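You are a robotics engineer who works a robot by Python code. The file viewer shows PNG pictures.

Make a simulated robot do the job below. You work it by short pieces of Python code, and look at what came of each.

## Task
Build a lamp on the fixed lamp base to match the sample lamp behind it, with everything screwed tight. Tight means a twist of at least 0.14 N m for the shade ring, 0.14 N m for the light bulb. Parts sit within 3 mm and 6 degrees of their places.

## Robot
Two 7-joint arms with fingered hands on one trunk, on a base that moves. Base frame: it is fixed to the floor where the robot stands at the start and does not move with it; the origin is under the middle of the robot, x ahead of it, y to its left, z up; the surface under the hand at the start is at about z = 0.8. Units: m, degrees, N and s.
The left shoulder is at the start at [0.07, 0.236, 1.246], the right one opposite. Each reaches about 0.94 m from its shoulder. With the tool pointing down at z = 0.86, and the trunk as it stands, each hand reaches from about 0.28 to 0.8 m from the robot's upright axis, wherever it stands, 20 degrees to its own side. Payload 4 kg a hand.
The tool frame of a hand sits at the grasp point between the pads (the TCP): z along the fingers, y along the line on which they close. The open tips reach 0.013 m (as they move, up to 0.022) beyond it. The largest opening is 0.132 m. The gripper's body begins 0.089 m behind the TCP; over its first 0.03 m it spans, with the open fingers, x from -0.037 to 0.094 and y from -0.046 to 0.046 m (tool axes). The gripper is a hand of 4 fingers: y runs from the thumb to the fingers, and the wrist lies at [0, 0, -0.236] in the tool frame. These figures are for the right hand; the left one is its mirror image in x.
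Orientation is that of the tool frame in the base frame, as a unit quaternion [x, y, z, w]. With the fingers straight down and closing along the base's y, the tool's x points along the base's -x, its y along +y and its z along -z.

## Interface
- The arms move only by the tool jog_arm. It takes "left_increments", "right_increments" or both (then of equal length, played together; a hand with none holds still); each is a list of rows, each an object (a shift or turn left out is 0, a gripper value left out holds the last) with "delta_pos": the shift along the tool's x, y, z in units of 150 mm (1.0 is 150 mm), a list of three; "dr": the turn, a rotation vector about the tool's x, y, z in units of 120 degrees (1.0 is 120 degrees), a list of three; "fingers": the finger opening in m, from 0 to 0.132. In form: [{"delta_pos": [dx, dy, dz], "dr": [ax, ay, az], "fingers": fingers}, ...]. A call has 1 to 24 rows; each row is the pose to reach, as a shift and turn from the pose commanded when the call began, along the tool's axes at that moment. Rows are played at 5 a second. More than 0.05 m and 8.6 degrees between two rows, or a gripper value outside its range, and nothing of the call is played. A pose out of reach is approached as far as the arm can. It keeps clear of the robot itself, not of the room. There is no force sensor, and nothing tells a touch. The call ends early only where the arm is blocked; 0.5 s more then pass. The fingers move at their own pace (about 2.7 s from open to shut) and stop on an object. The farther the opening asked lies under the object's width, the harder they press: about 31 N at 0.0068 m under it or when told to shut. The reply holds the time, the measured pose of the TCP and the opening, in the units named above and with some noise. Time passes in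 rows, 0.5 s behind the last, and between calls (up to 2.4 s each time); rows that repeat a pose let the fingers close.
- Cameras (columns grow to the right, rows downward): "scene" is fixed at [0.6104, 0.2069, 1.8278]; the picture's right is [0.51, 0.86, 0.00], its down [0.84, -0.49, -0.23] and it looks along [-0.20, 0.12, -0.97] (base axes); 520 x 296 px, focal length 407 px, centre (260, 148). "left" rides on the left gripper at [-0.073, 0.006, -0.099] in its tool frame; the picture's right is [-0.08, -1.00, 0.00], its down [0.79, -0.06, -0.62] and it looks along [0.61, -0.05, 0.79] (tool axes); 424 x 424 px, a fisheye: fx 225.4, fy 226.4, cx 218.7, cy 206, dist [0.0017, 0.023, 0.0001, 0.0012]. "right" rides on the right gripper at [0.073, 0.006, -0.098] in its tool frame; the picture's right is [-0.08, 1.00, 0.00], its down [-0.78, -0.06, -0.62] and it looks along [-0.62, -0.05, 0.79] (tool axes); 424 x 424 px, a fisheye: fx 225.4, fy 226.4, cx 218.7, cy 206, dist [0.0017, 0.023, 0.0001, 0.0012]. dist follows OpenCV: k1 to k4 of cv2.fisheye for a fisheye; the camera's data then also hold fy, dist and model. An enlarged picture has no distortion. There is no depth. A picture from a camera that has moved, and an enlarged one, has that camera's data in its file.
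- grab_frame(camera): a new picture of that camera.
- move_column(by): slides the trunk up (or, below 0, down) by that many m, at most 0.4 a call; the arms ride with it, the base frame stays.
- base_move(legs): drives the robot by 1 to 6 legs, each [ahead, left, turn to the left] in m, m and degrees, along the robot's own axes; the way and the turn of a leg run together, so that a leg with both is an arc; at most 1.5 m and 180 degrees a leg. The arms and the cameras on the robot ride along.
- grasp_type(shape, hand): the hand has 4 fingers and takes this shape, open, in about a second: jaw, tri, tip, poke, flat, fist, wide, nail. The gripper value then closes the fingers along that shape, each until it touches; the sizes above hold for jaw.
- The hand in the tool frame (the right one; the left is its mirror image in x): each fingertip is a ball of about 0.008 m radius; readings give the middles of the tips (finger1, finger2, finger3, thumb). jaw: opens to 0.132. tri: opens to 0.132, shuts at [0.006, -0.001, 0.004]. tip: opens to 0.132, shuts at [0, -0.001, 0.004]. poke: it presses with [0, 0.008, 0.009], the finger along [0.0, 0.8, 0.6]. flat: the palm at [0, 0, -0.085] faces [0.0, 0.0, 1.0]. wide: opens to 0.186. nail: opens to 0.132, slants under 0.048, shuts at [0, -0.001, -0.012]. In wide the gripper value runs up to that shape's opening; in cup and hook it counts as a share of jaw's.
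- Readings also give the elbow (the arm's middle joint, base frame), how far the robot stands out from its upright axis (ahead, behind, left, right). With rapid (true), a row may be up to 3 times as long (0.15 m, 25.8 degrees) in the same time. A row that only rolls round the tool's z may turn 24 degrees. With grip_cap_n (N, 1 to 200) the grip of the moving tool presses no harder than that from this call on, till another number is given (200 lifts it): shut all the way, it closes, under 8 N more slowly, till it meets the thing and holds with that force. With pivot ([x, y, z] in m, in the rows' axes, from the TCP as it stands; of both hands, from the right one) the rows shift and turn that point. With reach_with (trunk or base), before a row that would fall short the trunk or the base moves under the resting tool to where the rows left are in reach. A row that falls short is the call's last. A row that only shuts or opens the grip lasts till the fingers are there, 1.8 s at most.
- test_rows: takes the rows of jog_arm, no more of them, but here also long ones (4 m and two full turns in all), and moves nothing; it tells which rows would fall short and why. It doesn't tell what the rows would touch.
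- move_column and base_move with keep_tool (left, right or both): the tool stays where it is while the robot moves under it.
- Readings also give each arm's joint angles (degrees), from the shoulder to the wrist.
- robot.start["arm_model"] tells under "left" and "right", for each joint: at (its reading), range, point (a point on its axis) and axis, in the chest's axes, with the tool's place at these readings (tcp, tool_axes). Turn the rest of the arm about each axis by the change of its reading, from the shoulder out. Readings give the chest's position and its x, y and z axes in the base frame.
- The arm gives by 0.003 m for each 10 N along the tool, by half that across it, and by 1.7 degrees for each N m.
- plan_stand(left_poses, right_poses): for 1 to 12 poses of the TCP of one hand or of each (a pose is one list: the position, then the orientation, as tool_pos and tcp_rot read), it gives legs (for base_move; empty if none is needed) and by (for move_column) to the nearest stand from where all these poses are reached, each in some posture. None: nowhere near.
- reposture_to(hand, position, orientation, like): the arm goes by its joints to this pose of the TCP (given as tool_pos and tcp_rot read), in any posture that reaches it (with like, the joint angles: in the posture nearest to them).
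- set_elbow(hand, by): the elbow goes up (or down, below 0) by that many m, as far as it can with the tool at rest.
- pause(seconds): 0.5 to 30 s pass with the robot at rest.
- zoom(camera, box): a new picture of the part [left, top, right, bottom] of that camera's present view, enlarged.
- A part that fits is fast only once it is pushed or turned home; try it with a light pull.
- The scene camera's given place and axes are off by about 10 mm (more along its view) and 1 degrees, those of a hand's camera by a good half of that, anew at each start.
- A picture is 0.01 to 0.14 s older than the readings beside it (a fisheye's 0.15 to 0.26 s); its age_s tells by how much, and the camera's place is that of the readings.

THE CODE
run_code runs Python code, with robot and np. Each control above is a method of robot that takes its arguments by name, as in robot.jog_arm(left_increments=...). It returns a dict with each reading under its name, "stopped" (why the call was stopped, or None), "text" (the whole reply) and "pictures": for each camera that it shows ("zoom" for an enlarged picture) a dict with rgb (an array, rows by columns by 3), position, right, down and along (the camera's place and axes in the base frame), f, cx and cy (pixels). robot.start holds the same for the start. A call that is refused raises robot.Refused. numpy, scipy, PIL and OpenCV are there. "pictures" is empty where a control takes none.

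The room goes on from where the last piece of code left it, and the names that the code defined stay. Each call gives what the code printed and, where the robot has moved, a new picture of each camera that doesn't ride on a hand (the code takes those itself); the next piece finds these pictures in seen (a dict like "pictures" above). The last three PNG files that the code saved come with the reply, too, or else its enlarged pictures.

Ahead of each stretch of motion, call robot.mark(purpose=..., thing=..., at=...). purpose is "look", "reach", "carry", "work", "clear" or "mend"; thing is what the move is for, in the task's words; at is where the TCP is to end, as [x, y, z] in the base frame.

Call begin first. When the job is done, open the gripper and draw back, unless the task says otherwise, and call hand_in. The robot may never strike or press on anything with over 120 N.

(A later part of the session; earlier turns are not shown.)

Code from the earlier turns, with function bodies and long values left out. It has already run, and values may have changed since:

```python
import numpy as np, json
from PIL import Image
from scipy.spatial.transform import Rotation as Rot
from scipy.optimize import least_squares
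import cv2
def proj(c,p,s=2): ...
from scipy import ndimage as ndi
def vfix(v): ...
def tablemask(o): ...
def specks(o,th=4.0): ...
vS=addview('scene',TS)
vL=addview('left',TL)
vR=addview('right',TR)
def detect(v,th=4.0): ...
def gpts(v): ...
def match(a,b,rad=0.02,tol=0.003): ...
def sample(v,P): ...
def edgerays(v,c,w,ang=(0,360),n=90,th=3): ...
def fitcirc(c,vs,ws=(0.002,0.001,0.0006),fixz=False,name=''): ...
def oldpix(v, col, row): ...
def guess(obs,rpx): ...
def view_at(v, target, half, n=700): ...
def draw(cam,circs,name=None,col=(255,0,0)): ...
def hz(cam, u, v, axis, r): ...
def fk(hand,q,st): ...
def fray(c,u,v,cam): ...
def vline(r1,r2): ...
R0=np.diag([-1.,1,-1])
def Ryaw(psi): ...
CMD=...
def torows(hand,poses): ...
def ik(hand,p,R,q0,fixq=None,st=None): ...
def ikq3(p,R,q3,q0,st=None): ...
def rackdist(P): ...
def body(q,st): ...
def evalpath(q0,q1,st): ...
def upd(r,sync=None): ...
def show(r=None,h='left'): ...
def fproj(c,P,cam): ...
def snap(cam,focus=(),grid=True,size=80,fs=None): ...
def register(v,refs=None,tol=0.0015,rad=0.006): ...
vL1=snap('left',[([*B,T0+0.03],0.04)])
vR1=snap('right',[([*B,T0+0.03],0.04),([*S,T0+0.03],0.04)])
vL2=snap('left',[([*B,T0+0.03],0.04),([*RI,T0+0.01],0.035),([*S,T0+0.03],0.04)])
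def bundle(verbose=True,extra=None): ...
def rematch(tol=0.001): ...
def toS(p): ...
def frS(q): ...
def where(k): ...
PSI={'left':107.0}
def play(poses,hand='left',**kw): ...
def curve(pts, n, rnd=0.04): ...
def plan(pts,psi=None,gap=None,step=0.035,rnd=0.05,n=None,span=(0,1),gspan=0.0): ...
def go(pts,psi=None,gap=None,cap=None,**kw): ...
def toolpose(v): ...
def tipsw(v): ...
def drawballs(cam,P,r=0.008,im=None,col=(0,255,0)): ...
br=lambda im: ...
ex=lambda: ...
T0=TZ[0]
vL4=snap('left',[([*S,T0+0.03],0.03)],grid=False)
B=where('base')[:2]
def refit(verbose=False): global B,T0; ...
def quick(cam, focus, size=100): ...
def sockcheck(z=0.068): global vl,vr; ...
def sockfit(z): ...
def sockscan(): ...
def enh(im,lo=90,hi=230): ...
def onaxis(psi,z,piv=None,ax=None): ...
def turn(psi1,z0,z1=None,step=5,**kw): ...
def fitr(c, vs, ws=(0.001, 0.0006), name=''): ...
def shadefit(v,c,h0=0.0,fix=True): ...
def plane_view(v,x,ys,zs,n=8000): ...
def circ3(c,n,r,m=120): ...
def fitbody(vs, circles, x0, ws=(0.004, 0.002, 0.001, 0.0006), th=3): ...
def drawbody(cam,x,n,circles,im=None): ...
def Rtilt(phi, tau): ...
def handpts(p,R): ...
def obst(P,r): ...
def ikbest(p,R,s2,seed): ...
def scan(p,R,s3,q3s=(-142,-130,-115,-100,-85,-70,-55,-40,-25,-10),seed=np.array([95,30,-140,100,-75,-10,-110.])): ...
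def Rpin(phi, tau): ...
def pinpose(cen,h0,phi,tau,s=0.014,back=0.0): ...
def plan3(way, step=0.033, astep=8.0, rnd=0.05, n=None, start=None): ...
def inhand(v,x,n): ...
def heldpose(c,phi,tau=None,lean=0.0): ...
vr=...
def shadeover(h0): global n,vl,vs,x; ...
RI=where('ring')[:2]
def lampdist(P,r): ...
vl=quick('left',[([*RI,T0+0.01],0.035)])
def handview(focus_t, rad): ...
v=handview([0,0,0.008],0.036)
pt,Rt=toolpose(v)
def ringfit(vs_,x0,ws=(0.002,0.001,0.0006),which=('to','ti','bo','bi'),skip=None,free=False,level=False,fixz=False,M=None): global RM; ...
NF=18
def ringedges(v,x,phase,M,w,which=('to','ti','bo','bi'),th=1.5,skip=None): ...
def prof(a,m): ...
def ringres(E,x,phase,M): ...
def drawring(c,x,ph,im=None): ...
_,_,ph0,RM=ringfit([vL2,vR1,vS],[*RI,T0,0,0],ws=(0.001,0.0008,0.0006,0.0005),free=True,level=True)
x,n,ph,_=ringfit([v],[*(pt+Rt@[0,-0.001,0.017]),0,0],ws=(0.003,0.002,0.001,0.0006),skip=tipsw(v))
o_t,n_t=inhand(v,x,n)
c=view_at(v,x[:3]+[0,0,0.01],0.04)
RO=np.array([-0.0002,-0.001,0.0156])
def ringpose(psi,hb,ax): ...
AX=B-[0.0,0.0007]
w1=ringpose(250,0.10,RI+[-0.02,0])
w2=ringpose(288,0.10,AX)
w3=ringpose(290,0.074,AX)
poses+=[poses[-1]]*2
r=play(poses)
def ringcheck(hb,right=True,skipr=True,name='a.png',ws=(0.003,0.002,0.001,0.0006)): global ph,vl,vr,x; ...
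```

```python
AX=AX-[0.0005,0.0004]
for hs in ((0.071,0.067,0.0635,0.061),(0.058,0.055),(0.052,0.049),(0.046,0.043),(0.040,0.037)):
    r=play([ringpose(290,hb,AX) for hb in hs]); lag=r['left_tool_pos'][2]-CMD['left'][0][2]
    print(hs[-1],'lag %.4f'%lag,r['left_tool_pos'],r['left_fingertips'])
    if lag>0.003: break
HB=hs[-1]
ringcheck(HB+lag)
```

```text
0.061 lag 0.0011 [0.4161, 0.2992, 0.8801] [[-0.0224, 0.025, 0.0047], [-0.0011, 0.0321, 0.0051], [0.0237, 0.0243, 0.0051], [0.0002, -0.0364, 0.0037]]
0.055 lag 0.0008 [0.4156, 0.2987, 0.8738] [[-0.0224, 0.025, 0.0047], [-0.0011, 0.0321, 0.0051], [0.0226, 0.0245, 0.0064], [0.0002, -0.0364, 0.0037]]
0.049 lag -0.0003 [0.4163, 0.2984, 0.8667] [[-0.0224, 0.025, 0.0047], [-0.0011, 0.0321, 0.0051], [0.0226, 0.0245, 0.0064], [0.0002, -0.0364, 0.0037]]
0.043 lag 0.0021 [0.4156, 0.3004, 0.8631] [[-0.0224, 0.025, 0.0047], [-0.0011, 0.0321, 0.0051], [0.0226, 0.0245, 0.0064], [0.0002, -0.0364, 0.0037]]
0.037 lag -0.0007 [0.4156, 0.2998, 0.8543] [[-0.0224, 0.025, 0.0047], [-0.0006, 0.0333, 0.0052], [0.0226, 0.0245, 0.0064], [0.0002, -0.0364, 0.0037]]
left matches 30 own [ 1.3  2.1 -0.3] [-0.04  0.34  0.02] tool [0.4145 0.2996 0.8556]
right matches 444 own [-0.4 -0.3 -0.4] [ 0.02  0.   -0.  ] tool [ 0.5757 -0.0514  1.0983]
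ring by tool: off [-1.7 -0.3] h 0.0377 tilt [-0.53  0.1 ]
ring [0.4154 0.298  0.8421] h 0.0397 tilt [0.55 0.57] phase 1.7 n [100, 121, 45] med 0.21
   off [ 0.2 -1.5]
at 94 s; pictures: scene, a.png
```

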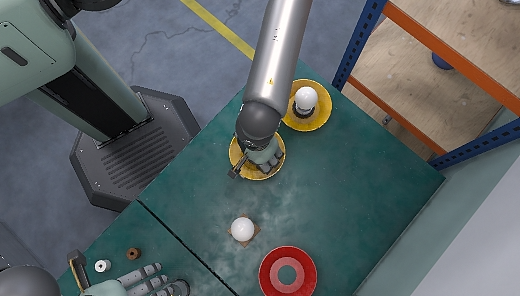

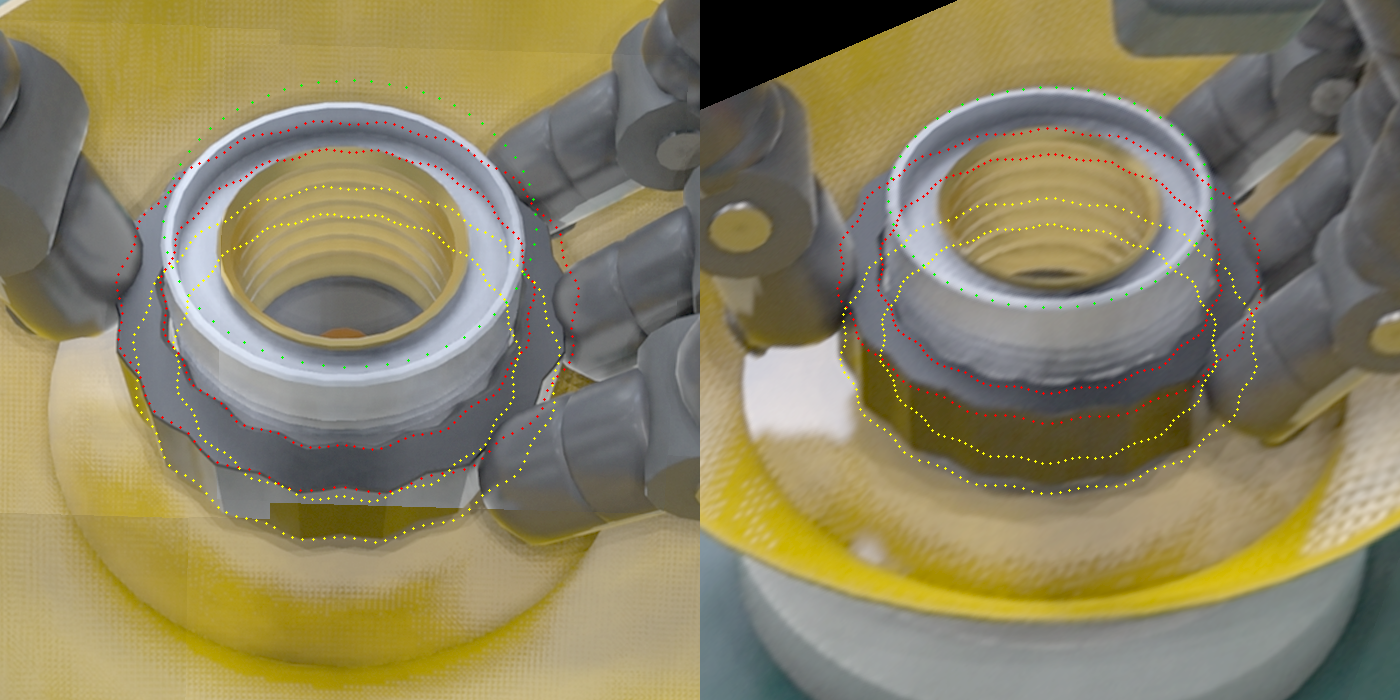

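```python
r=play([ringpose(290,hb,AX) for hb in (0.0345,0.0325,0.0315,0.0315,0.0315)]); show(r); print('lag',r['left_tool_pos'][2]-CMD['left'][0][2])
def ringheight(v,h0=0.034,name=None,arc=(200,360)):
    # ring on the lamp's axis: height and facet phase from its near edges
    o=vfix(v)(v['T'][0])['position']; hd=np.arctan2(*(o[:2]-B)[::-1]); best=[]
    a=hd+np.radians(np.linspace(-50,50,120)); U=np.c_[np.cos(a),np.sin(a),0*a]; zs=np.arange(0.026,0.062,0.0001)
    for ph_ in np.radians(np.arange(0,20,0.5)):
        rr=prof(a-ph_,RM['o']); P=np.r_[B,T0]+(U*rr[:,None])[:,None]+zs[None,:,None]*[0,0,1]
        I=sample(v,P); I=255*(I/255)**0.55; G=np.linalg.norm(ndi.gaussian_filter1d(I,2.0,axis=1,order=1),axis=2); g=np.nanmean(np.minimum(G,6),0)
        k=int(round(RM['h']/0.0001)); sc=g[:-k]+g[k:]; j=sc.argmax(); best.append((sc[j],zs[j],ph_))
    sc,hb,ph_=max(best); print('ring bottom %.4f phase %.1f score %.2f'%(hb,np.degrees(ph_),sc))
    c=view_at(v,[*B,T0+0.045],0.045); c['rgb']=br(c['rgb'])
    return hb,ph_,drawring(c,np.r_[B,T0+hb,0,0],ph_,im=draw(c,[[*B,T0+0.0655,0.02125]],col=(0,255,0)))
def rcheck():
    global vr,vl
    vr=quick('right',[([*B,T0+0.045],0.04)]); hb,ph_,im=ringheight(vr)
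    vl=snap('left',[([*B,T0+0.045],0.045)],grid=False); c=view_at(vl,[*B,T0+0.045],0.05); c['rgb']=br(c['rgb'])
    Image.fromarray(np.hstack([c['rgb'],im])).save('a.png'); return hb,ph_
rcheck()
```

```text
t 95.2 stop None pos [0.4159, 0.2996, 0.8536] yaw -70.2 z [-0.     0.003 -1.   ] gap 0.0453
   q [99.8, 68.9, -120.5, 120.5, -69.8, -7.8, 159.1] elbow [0.234, 0.4907, 1.2678] chest [0.0181, -0.0578, 1.2597] 
   tips [[-0.0224, 0.025, 0.0047], [-0.0003, 0.0319, 0.0053], [0.0228, 0.0241, 0.0052], [0.0002, -0.0364, 0.0037]]
lag 0.004114318809765649
right matches 431 own [-0.4 -0.3 -0.3] [ 0.01  0.   -0.  ] tool [ 0.575  -0.0517  1.0984]
ring bottom 0.0379 phase 5.5 score 7.59
at 95 s; pictures: scene, a.png
```

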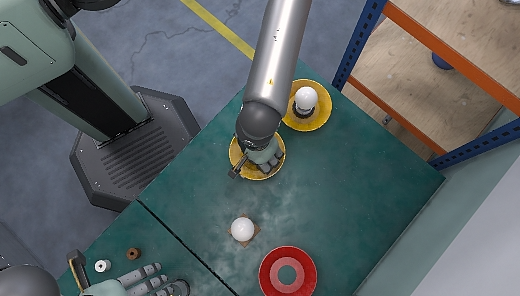

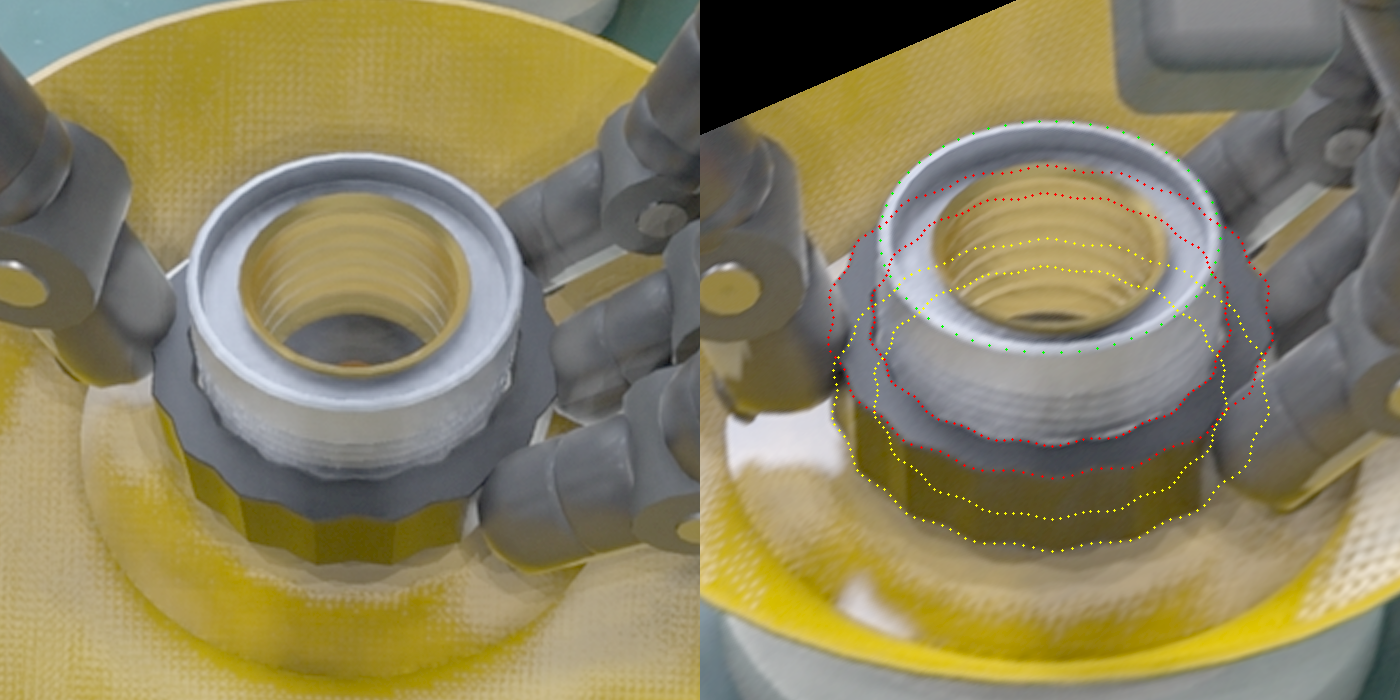

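```python
robot.mark(purpose='work',thing='shade ring',at=[float(B[0]),float(B[1]),float(T0+0.047)])
def roll(psi1,h0,h1,step=15,pose=None,hold=0,**kw):
    pose=pose or ringpose; ps0=PSI['left']; n=int(np.ceil(abs(psi1-ps0)/step*1.15))+1
    t=np.linspace(0,1,n+1)[1:]; u=0.7*t+0.3*(0.5-0.5*np.cos(np.pi*t))
    poses=[pose(ps0+(psi1-ps0)*s,h0+(h1-h0)*s,AX) for s in u]; poses+=[poses[-1]]*hold
    # keep each call under half a turn, so that the rotation vectors stay on one branch
    k=max(1,int(np.ceil(abs(psi1-ps0)/170))); m=int(np.ceil(len(poses)/k))
    for i in range(0,len(poses),m):
        r=play(poses[i:i+m],**kw)
        if r['stopped'] or 'short' in r['text']: return r
    PSI['left']=psi1; show(r); M=Rot.from_quat(r['left_tcp_rot']).as_matrix()@R0.T
    print('   yaw lag %.2f'%((np.degrees(np.arctan2(M[1,0],M[0,0]))-psi1+180)%360-180),'z lag %.4f'%(r['left_tool_pos'][2]-CMD['left'][0][2])); return r
try:
    r=roll(125,0.0325,0.0315,hold=1,grip_cap_n=12)
except robot.Refused as e: print('refused',e)
rcheck()
```

```text
t 98.4 stop None pos [0.4146, 0.298, 0.851] yaw 124.8 z [-0.004 -0.003 -1.   ] gap 0.0463
   q [105.5, 67.8, -127.5, 121.1, -67.1, -6.4, -5.1] elbow [0.2374, 0.4898, 1.2824] chest [0.0182, -0.0578, 1.256] 
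   tips [[-0.0224, 0.025, 0.0047], [0.0001, 0.0331, 0.0051], [0.0234, 0.0246, 0.0059], [0.0002, -0.0364, 0.0037]]
   yaw lag -0.18 z lag 0.0015
right matches 456 own [-0.3 -0.2 -0.4] [ 0.01 -0.01 -0.02] tool [ 0.575  -0.0518  1.0985]
ring bottom 0.0369 phase 2.5 score 6.15
at 98 s; pictures: scene, a.png
```

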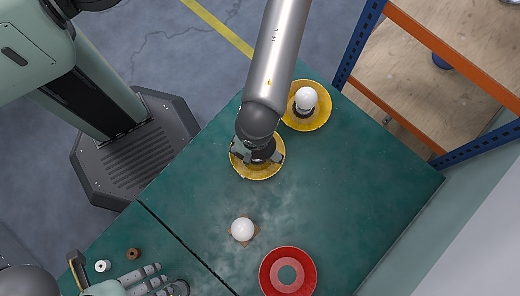

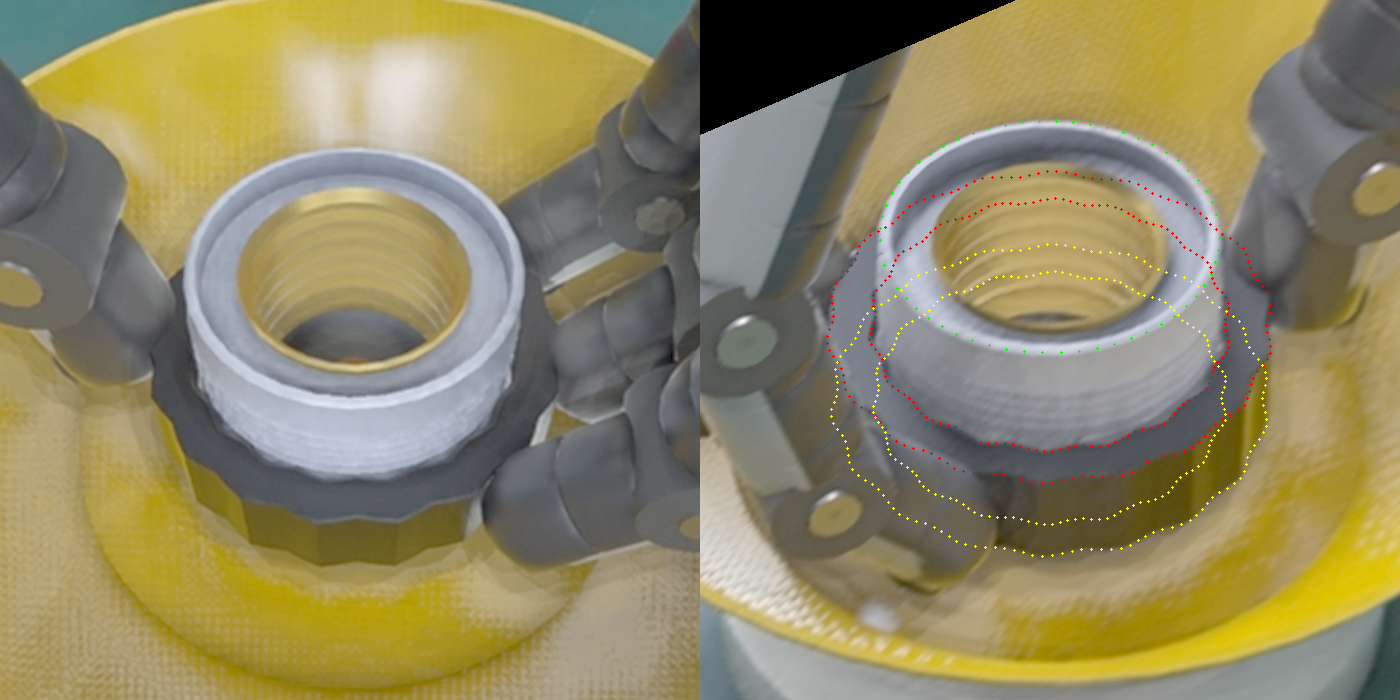

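```python
r=roll(-37,0.0315,0.0308,step=18,hold=1)
rcheck()
```

```text
t 101.2 stop None pos [0.4137, 0.3005, 0.8511] yaw -37.0 z [ 0.002  0.006 -1.   ] gap 0.0456
   q [104.5, 67.9, -126.7, 120.8, -67.3, -7.3, -167.0] elbow [0.2402, 0.4874, 1.2814] chest [0.0193, -0.0575, 1.2567] 
   tips [[-0.0224, 0.025, 0.0047], [0.0001, 0.0331, 0.0051], [0.0234, 0.0246, 0.0059], [0.0002, -0.0364, 0.0037]]
   yaw lag 0.02 z lag 0.0023
right matches 451 own [-0.3 -0.2 -0.1] [ 0.02 -0.   -0.  ] tool [ 0.5751 -0.0519  1.0982]
ring bottom 0.0362 phase 2.5 score 7.83
at 101 s; pictures: scene, a.png
```

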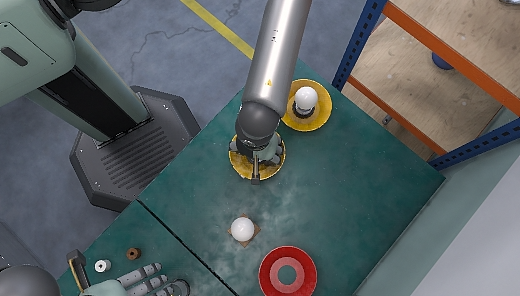

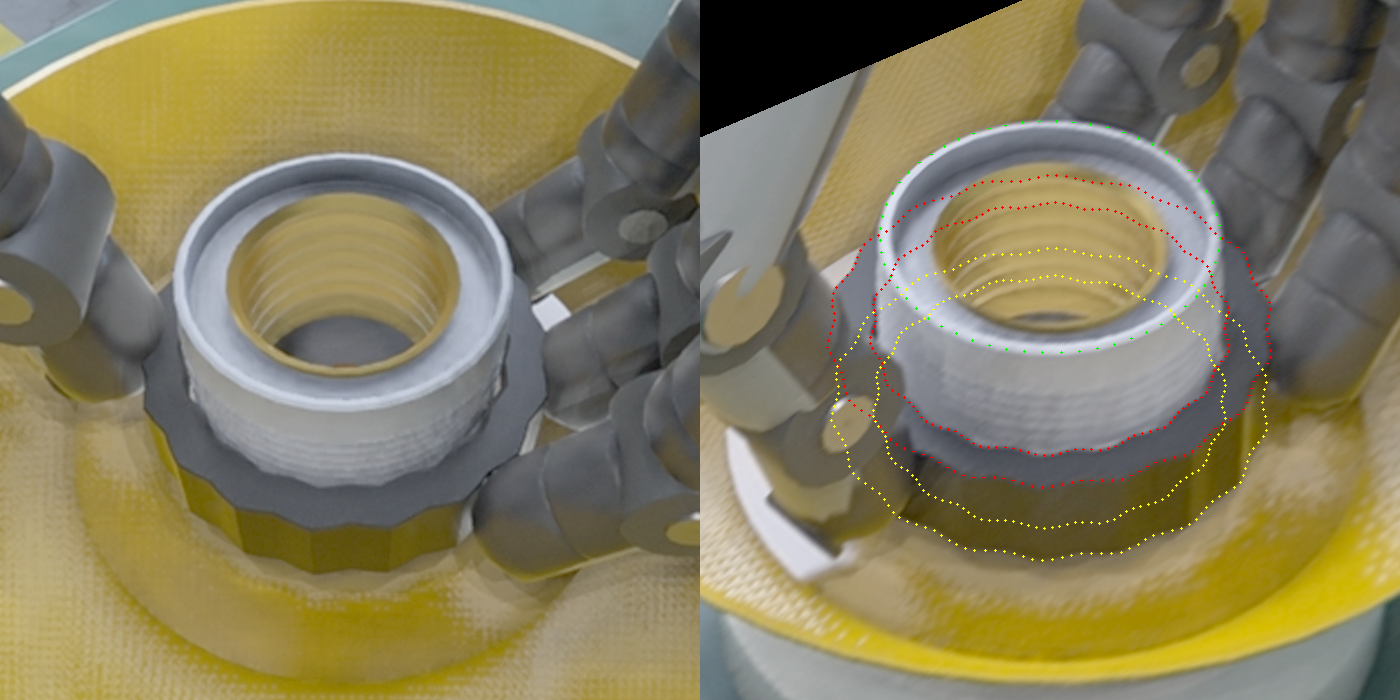

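```python
def rewind(psi1,h_now,h_up,h_grip,g_open,g_near,cap,pose=None):
    pose=pose or ringpose; ps0=PSI['left']
    poses=[(*pose(ps0,h_now,AX),g_open),(*pose(ps0,h_now+0.4*(h_up-h_now),AX),None),(*pose(ps0,h_up,AX),None)]
    n=int(np.ceil(abs(psi1-ps0)/21.5)); t=np.linspace(0,1,n+2)[1:]; u=0.88*t+0.12*(0.5-0.5*np.cos(np.pi*t))
    rl=[(*pose(ps0+(psi1-ps0)*s,h_up,AX),None) for s in u]; k=len(rl)//2
    r=play(poses+rl[:k])
    if r['stopped'] or 'short' in r['text']: return r
    tail=[(*pose(psi1,0.5*(h_up+h_grip),AX),g_near),(*pose(psi1,h_grip,AX),None),(*pose(psi1,h_grip,AX),0.0)]
    r=play(rl[k:]+tail,grip_cap_n=cap); PSI['left']=psi1; show(r); return r
r=rewind(297,0.0325,0.042,0.035,0.066,0.061,12)
rcheck()
```

```text
t 107.5 stop None pos [0.4149, 0.2992, 0.8541] yaw -62.9 z [ 0.  0. -1.] gap 0.0496
   q [92.9, 70.3, -111.8, 120.3, -72.8, -8.8, 165.4] elbow [0.2312, 0.4909, 1.2542] chest [0.0183, -0.0576, 1.2589] 
   tips [[-0.0237, 0.0258, 0.0046], [0.0001, 0.0338, 0.0041], [0.024, 0.0269, 0.0048], [0.0002, -0.0382, 0.0037]]
right matches 439 own [-0.3 -0.3 -0.2] [ 0.03 -0.   -0.01] tool [ 0.5753 -0.0517  1.0981]
ring bottom 0.0361 phase 19.0 score 8.45
at 108 s; pictures: scene, a.png
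```

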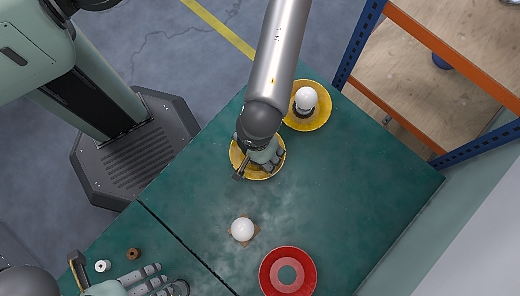

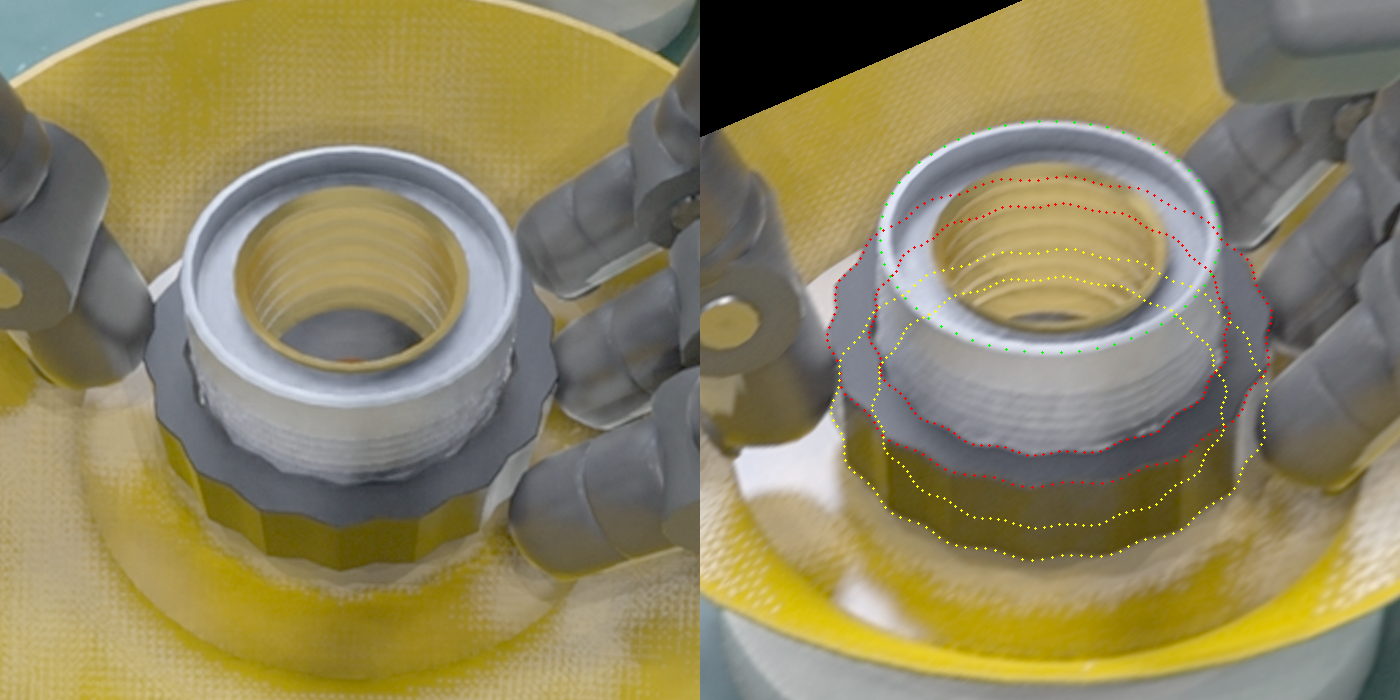

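```python
r=roll(-37,0.0345,0.0322,step=19,hold=1)
rcheck()
```

```text
t 113.0 stop None pos [0.4151, 0.3002, 0.8511] yaw -37.1 z [-0.001 -0.002 -1.   ] gap 0.0456
   q [104.9, 68.4, -126.6, 121.0, -67.4, -6.8, -167.5] elbow [0.2376, 0.4899, 1.278] chest [0.0194, -0.0578, 1.2553] 
   tips [[-0.0231, 0.0238, 0.0054], [0.0005, 0.0332, 0.0051], [0.0229, 0.0242, 0.0056], [0.0003, -0.036, 0.0036]]
   yaw lag -0.09 z lag 0.0009
right matches 449 own [-0.4 -0.2 -0.4] [ 0.02  0.01 -0.  ] tool [ 0.5753 -0.0517  1.0983]
ring bottom 0.0344 phase 6.5 score 8.57
at 113 s; pictures: scene, a.png
```

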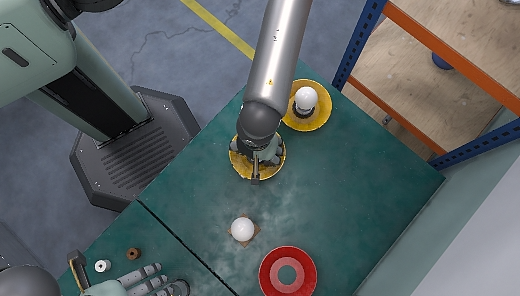

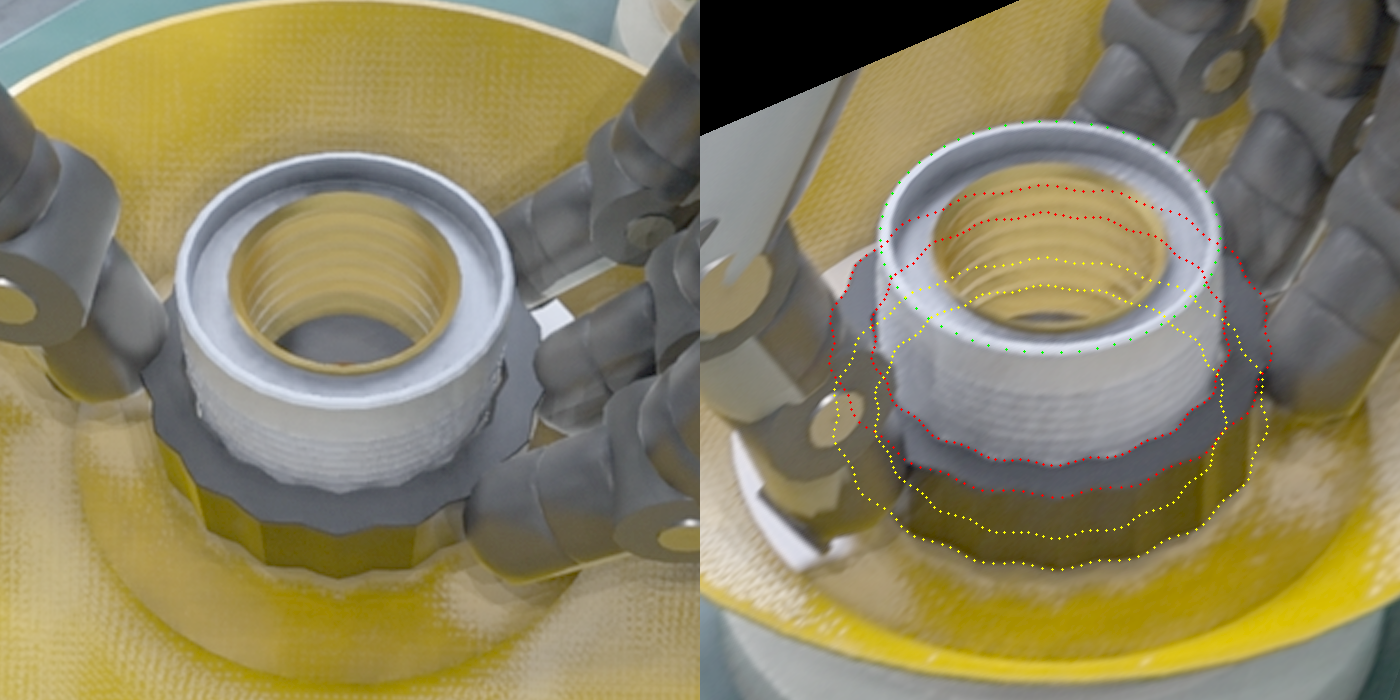

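```python
r=rewind(297,0.0325,0.041,0.0335,0.066,0.060,10)
def relphase(v):
    # facet phase of the ring in the hand's own axes, from the left camera
    pt,Rt=toolpose(v); yaw=np.degrees(np.arctan2(*(Rt@R0.T)[[1,0],0])); o=vfix(v)(v['T'][0])['position']; hd=np.arctan2(*(o[:2]-B)[::-1])
    a=hd+np.radians(np.linspace(-55,35,181)); U=np.c_[np.cos(a),np.sin(a),0*a]; s=np.arange(0.025,0.0325,0.00005)
    P=np.r_[B,T0+RH_[0]+RM['h']]+U[:,None]*s[None,:,None]; I=sample(v,P); I=255*(I/255)**0.55
    G=np.linalg.norm(ndi.gaussian_filter1d(I,3.0,axis=1,order=1),axis=2); e=s[np.nan_to_num(G).argmax(1)]
    e=e-np.polyval(np.polyfit(a,e,2),a); e=np.clip(e,-0.0007,0.0007); z=(e*np.exp(1j*NF*a)).mean()
    ph_=np.degrees(np.angle(z))/NF; print('   ring phase in hand %.2f (amp %.2f mm)'%((ph_-yaw)%20,2000*abs(z))); return (ph_-yaw)%20
RH_=[0.0344]
r=roll(250,0.0332,0.0326,step=19,hold=1); vl=snap('left',[([*B,T0+0.045],0.045)],grid=False); relphase(vl)
r=roll(40,0.0326,0.0313,step=19,hold=1); RH_[0]=rcheck()[0]; relphase(vl)
```

```text
t 120.2 stop None pos [0.4147, 0.2985, 0.8514] yaw -63.2 z [ 0.004 -0.    -1.   ] gap 0.0501
   q [92.2, 70.5, -111.1, 120.3, -72.8, -9.1, 165.1] elbow [0.2259, 0.4953, 1.2525] chest [0.0192, -0.0579, 1.2594] 
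   tips [[-0.023, 0.0259, 0.006], [-0.0003, 0.0356, 0.0055], [0.0231, 0.0259, 0.0049], [-0.0006, -0.0393, 0.0037]]
t 123.9 stop None pos [0.4156, 0.2991, 0.8507] yaw -109.9 z [-0.008 -0.003 -1.   ] gap 0.0463
   q [90.5, 70.0, -110.5, 119.5, -72.3, -9.6, 117.9] elbow [0.2329, 0.4922, 1.2571] chest [0.0203, -0.0569, 1.2657] 
   tips [[-0.0234, 0.0241, 0.0053], [0.0001, 0.0321, 0.0048], [0.0235, 0.0253, 0.0054], [-0.0002, -0.0368, 0.0033]]
   yaw lag 0.05 z lag 0.0001
   ring phase in hand 14.94 (amp 0.21 mm)
t 127.7 stop None pos [0.4141, 0.3005, 0.8494] yaw 39.8 z [-0.001  0.002 -1.   ] gap 0.0464
   q [88.8, 70.4, -109.1, 119.7, -72.5, -10.5, -92.5] elbow [0.2281, 0.4919, 1.2562] chest [0.0185, -0.0568, 1.2674] 
   tips [[-0.0229, 0.0252, 0.0054], [0.0001, 0.0321, 0.0048], [0.0235, 0.0253, 0.0054], [-0.0003, -0.0362, 0.0033]]
   yaw lag -0.23 z lag 0.0001
right matches 460 own [-0.2 -0.2 -0.2] [ 0.02 -0.01 -0.01] tool [ 0.5751 -0.0517  1.0982]
ring bottom 0.0328 phase 14.5 score 6.47
   ring phase in hand 14.99 (amp 0.18 mm)
at 128 s; pictures: scene, a.png
```

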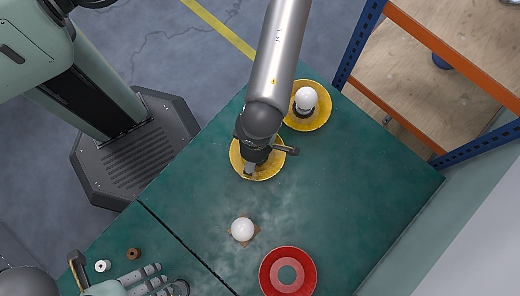

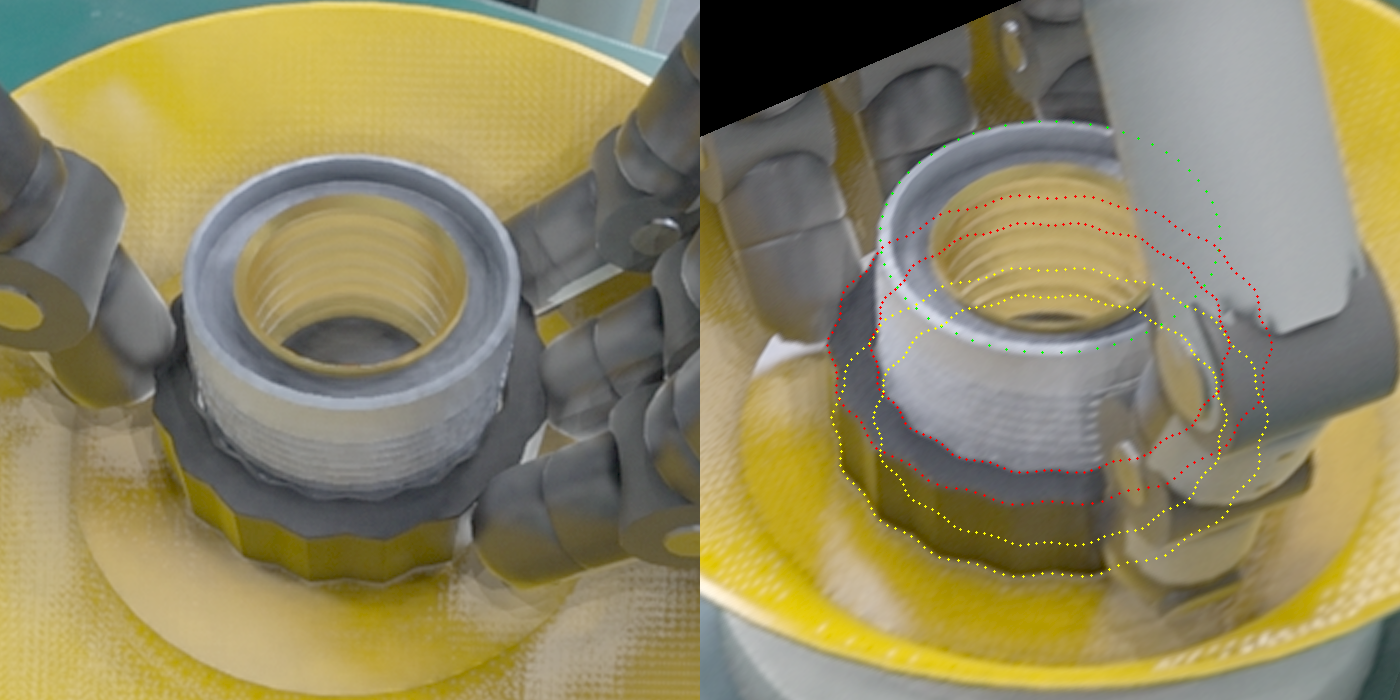

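```python
r=roll(-37,0.0313,0.0308,step=12,hold=2); RH_[0]=rcheck()[0]; relphase(vl)
```

```text
t 130.0 stop None pos [0.4154, 0.2997, 0.8489] yaw -36.8 z [-0.001 -0.002 -1.   ] gap 0.0468
   q [88.6, 70.4, -108.7, 119.2, -72.4, -10.2, -169.5] elbow [0.2309, 0.4929, 1.2542] chest [0.0186, -0.0571, 1.2674] 
   tips [[-0.0226, 0.024, 0.0046], [0.0001, 0.0321, 0.0048], [0.0235, 0.0253, 0.0054], [-0.0003, -0.0362, 0.0033]]
   yaw lag 0.17 z lag 0.0001
right matches 443 own [-0.2 -0.3 -0.4] [ 0.01 -0.   -0.01] tool [ 0.575  -0.0519  1.0982]
ring bottom 0.0325 phase 17.5 score 8.82
   ring phase in hand 13.44 (amp 0.22 mm)
at 130 s; pictures: scene, a.png
```

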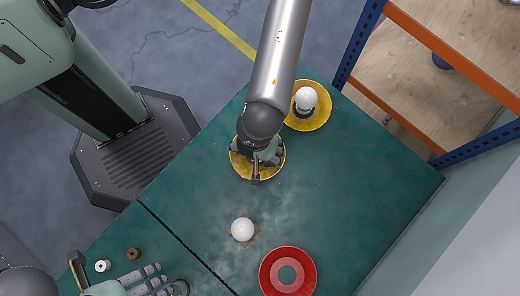

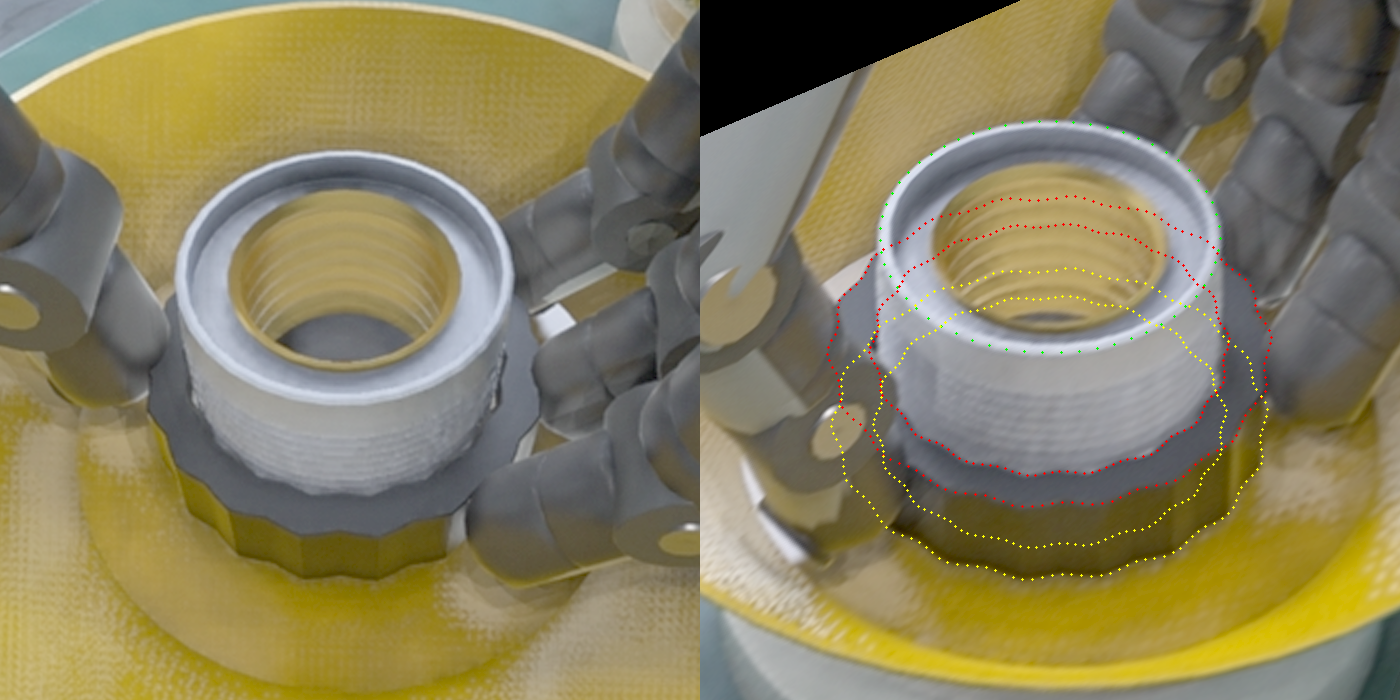

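```python
r=rewind(180,0.0308,0.040,0.0318,0.066,0.060,10)
LOG=[]
def ringstep(psi,h0,h1,step=12):
    r=roll(psi,h0,h1,step=step,hold=2); M=Rot.from_quat(r['left_tcp_rot']).as_matrix()@R0.T; lag=(np.degrees(np.arctan2(M[1,0],M[0,0]))-psi+180)%360-180
    hb,ph_=rcheck(); RH_[0]=hb; rp=relphase(vl); LOG.append((psi,round(lag,2),round(hb,4),round(np.degrees(ph_),1),round((np.degrees(ph_)-psi)%20,1),round(rp,1))); return LOG[-1]
ringstep(125,0.0315,0.0307); print(LOG)
```

```text
t 136.5 stop None pos [0.4151, 0.2978, 0.851] yaw 180.0 z [-0.004 -0.004 -1.   ] gap 0.0496
   q [78.1, 70.9, -95.9, 119.1, -76.6, -11.6, 46.9] elbow [0.2233, 0.496, 1.2333] chest [0.0192, -0.0572, 1.2663] 
   tips [[-0.0226, 0.0249, 0.0055], [0.0004, 0.035, 0.0057], [0.023, 0.0251, 0.0047], [-0.0002, -0.0388, 0.004]]
t 138.4 stop None pos [0.4139, 0.298, 0.8485] yaw 125.1 z [-0.005 -0.002 -1.   ] gap 0.0465
   q [77.7, 70.8, -95.6, 118.9, -76.8, -11.7, -8.0] elbow [0.2236, 0.4931, 1.2358] chest [0.0187, -0.0574, 1.2663] 
   tips [[-0.0226, 0.0249, 0.0055], [0.0006, 0.0334, 0.0053], [0.0225, 0.0236, 0.004], [0.0003, -0.0361, 0.0033]]
   yaw lag 0.08 z lag -0.0002
right matches 466 own [-0.3 -0.3 -0.3] [ 0.02 -0.01 -0.01] tool [ 0.5748 -0.0518  1.0983]
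ring bottom 0.0321 phase 3.5 score 6.53
   ring phase in hand 19.08 (amp 0.17 mm)
[(125, np.float64(0.08), np.float64(0.0321), np.float64(3.5), np.float64(18.5), np.float64(19.1))]
at 138 s; pictures: scene, a.png
```

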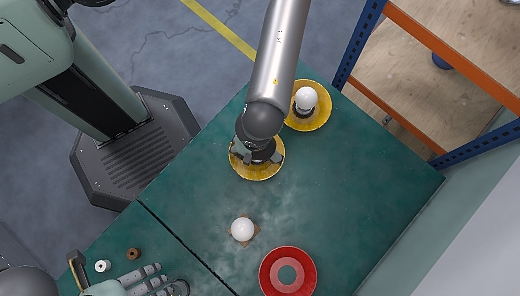

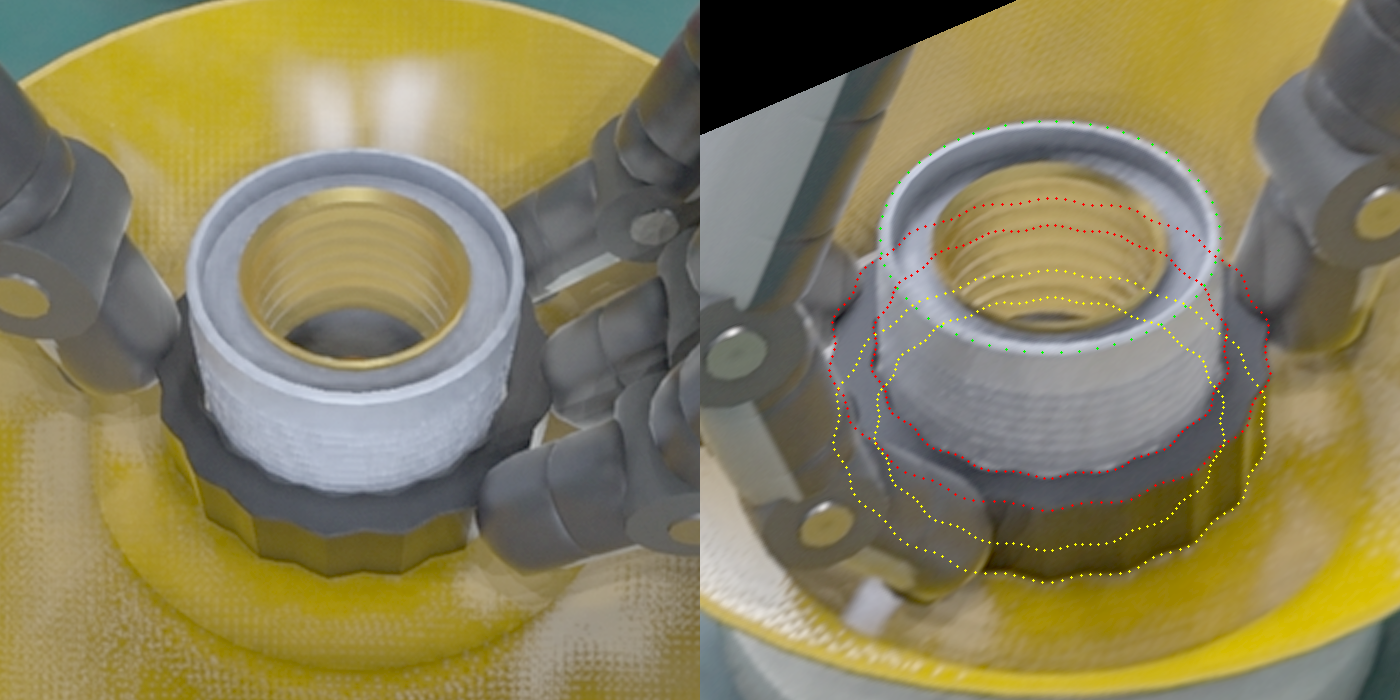

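```python
ref=LOG[-1][4]
for psi in (110,95,80,65):
    e=ringstep(psi,0.0307,0.0305,step=15); d=(e[4]-ref+4)%20-4; print('>>',e,'slip',round(d,1))
    if d>2.0 or e[1]>0.55: break
```

```text
t 139.6 stop None pos [0.4138, 0.2984, 0.8481] yaw 110.2 z [-0.006 -0.001 -1.   ] gap 0.0464
   q [81.9, 71.0, -100.1, 119.3, -75.6, -10.8, -22.7] elbow [0.2253, 0.4945, 1.2369] chest [0.0187, -0.0581, 1.2645] 
   tips [[-0.0226, 0.0249, 0.0055], [0.0006, 0.0334, 0.0053], [0.0225, 0.0236, 0.004], [0.0003, -0.0361, 0.0033]]
   yaw lag 0.20 z lag -0.0004
right matches 457 own [-0.7 -0.5  0. ] [0.01 0.   0.01] tool [ 0.5748 -0.0525  1.098 ]
ring bottom 0.0321 phase 8.5 score 7.91
   ring phase in hand 3.97 (amp 0.29 mm)
>> (110, np.float64(0.2), np.float64(0.0321), np.float64(8.5), np.float64(18.5), np.float64(4.0)) slip 0.0
t 140.9 stop None pos [0.4135, 0.2984, 0.8483] yaw 95.4 z [ 0.001  0.001 -1.   ] gap 0.0464
   q [81.8, 71.1, -100.0, 119.6, -75.7, -11.1, -37.4] elbow [0.2232, 0.4945, 1.2405] chest [0.019, -0.0579, 1.2645] 
   tips [[-0.0226, 0.0249, 0.0055], [0.0006, 0.0334, 0.0053], [0.0225, 0.0236, 0.004], [0.0003, -0.0361, 0.0033]]
   yaw lag 0.43 z lag -0.0002
right matches 441 own [-0.3 -0.4 -0.4] [ 0.01 -0.01 -0.02] tool [ 0.5746 -0.052   1.0983]
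ring bottom 0.0320 phase 14.0 score 9.04
   ring phase in hand 19.85 (amp 0.29 mm)
>> (95, np.float64(0.43), np.float64(0.032), np.float64(14.0), np.float64(19.0), np.float64(19.9)) slip 0.5
t 141.9 stop None pos [0.4135, 0.2972, 0.8492] yaw 80.7 z [-0.006 -0.002 -1.   ] gap 0.0461
   q [81.7, 71.0, -99.9, 119.4, -75.8, -10.8, -52.0] elbow [0.2264, 0.4951, 1.2387] chest [0.019, -0.0584, 1.2645] 
   tips [[-0.0231, 0.026, 0.0056], [0.0006, 0.0334, 0.0053], [0.0239, 0.023, 0.0057], [0.0003, -0.0361, 0.0033]]
   yaw lag 0.67 z lag 0.0007
right matches 461 own [ 0.2  0.9 -0.2] [-0.05 -0.02 -0.06] tool [ 0.5749 -0.0527  1.0982]
ring bottom 0.0320 phase 5.5 score 8.71
   ring phase in hand 8.40 (amp 0.30 mm)
>> (80, np.float64(0.67), np.float64(0.032), np.float64(5.5), np.float64(5.5), np.float64(8.4)) slip 7.0
at 142 s; pictures: scene, a.png
```

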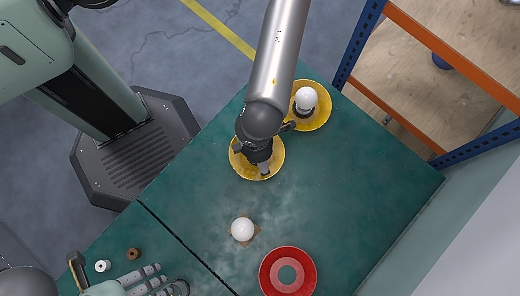

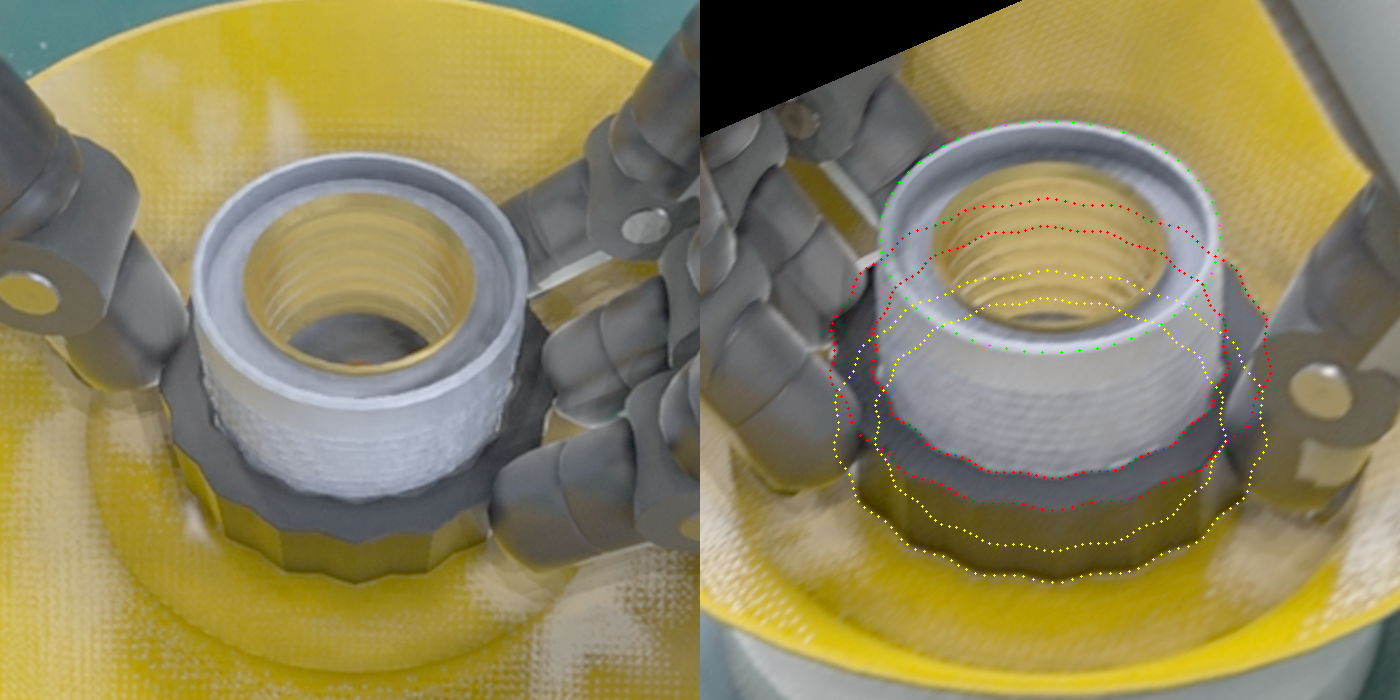

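```python
def spherefit(vs_,c,r,ws=(0.002,0.001,0.0005),arc=100,name='',skip=None):
    x=np.r_[c,r].astype(float)
    for w in ws:
        E=[]
        for v in vs_:
            o=vfix(v)(v['T'][0])['position']; a=x[:3]-o; D=np.linalg.norm(a); a/=D; rt=np.cross(a,[0,0,1.]); rt/=np.linalg.norm(rt); up=np.cross(rt,a)
            t=np.radians(np.linspace(-arc,arc,100)); U=np.outer(np.cos(t),up)+np.outer(np.sin(t),rt); rs=x[3]/np.sqrt(1-(x[3]/D)**2)
            s=np.arange(-w-0.0005,w+0.0005,0.0001); P=x[:3]+U[:,None]*(rs+s)[None,:,None]
            I=sample(v,P); G=np.linalg.norm(ndi.gaussian_filter1d(I,2.5,axis=1,order=1),axis=2)*5; Dd=[]
            for i in range(len(t)):
                if np.isnan(G[i]).any(): continue
                j=G[i,5:-5].argmax()+5
                if G[i,j]>8 and G[i,j]>=G[i,j-1] and G[i,j]>=G[i,j+1]: d=P[i,j]-o; Dd.append(d/np.linalg.norm(d))
            E.append((o,np.array(Dd).reshape(-1,3)))
        f=lambda x:np.concatenate([np.linalg.norm(np.cross(x[:3]-o,d),axis=1)-x[3] for o,d in E]+[[(x[3]-r)*(0.01 if len(vs_)>1 else 30)]])
        s=least_squares(f,x,loss='cauchy',f_scale=0.0002,x_scale=0.001); x=s.x
    print(name,x,'h %.4f'%(x[2]-T0),'n',[len(d) for o,d in E],'med %.2f'%(1000*np.median(abs(s.fun)))); return x
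BU=where('bulb')[:2]; SM=where('sample')[:2]
bs=spherefit([vS,vL,vR,vL2,vR1],[*BU,T0+0.076],0.0275,name='bulb')
ss=spherefit([vS,vL,vL1],[*SM,T0+0.1075],0.0275,name='sample bulb')
sc=fitcirc([*BU,T0+0.028,0.025],[(vL2,(50,170)),(vR,(190,300)),(vL,(60,170))],ws=(0.003,0.0015,0.0006),name='stand top')
ims=[]
for v in (vL2,vL4):
    c=view_at(v,[*BU,T0+0.052],0.06); ims.append(drawballs(c,[bs[:3]],r=bs[3],im=draw(c,[sc])))
Image.fromarray(np.hstack(ims)).save('a.png')
```

```text
bulb [0.5581 0.1783 0.8761 0.0272] h 0.0737 n [100, 100, 100, 100, 100] med 0.10
sample bulb [0.3694 0.4622 0.9093 0.0272] h 0.1069 n [99, 100, 100] med 0.09
stand top [0.558  0.1785 0.8311 0.0258] dia 0.0516 h 0.0287 n [71, 90, 88] med 0.07
at 142 s; pictures: a.png
```

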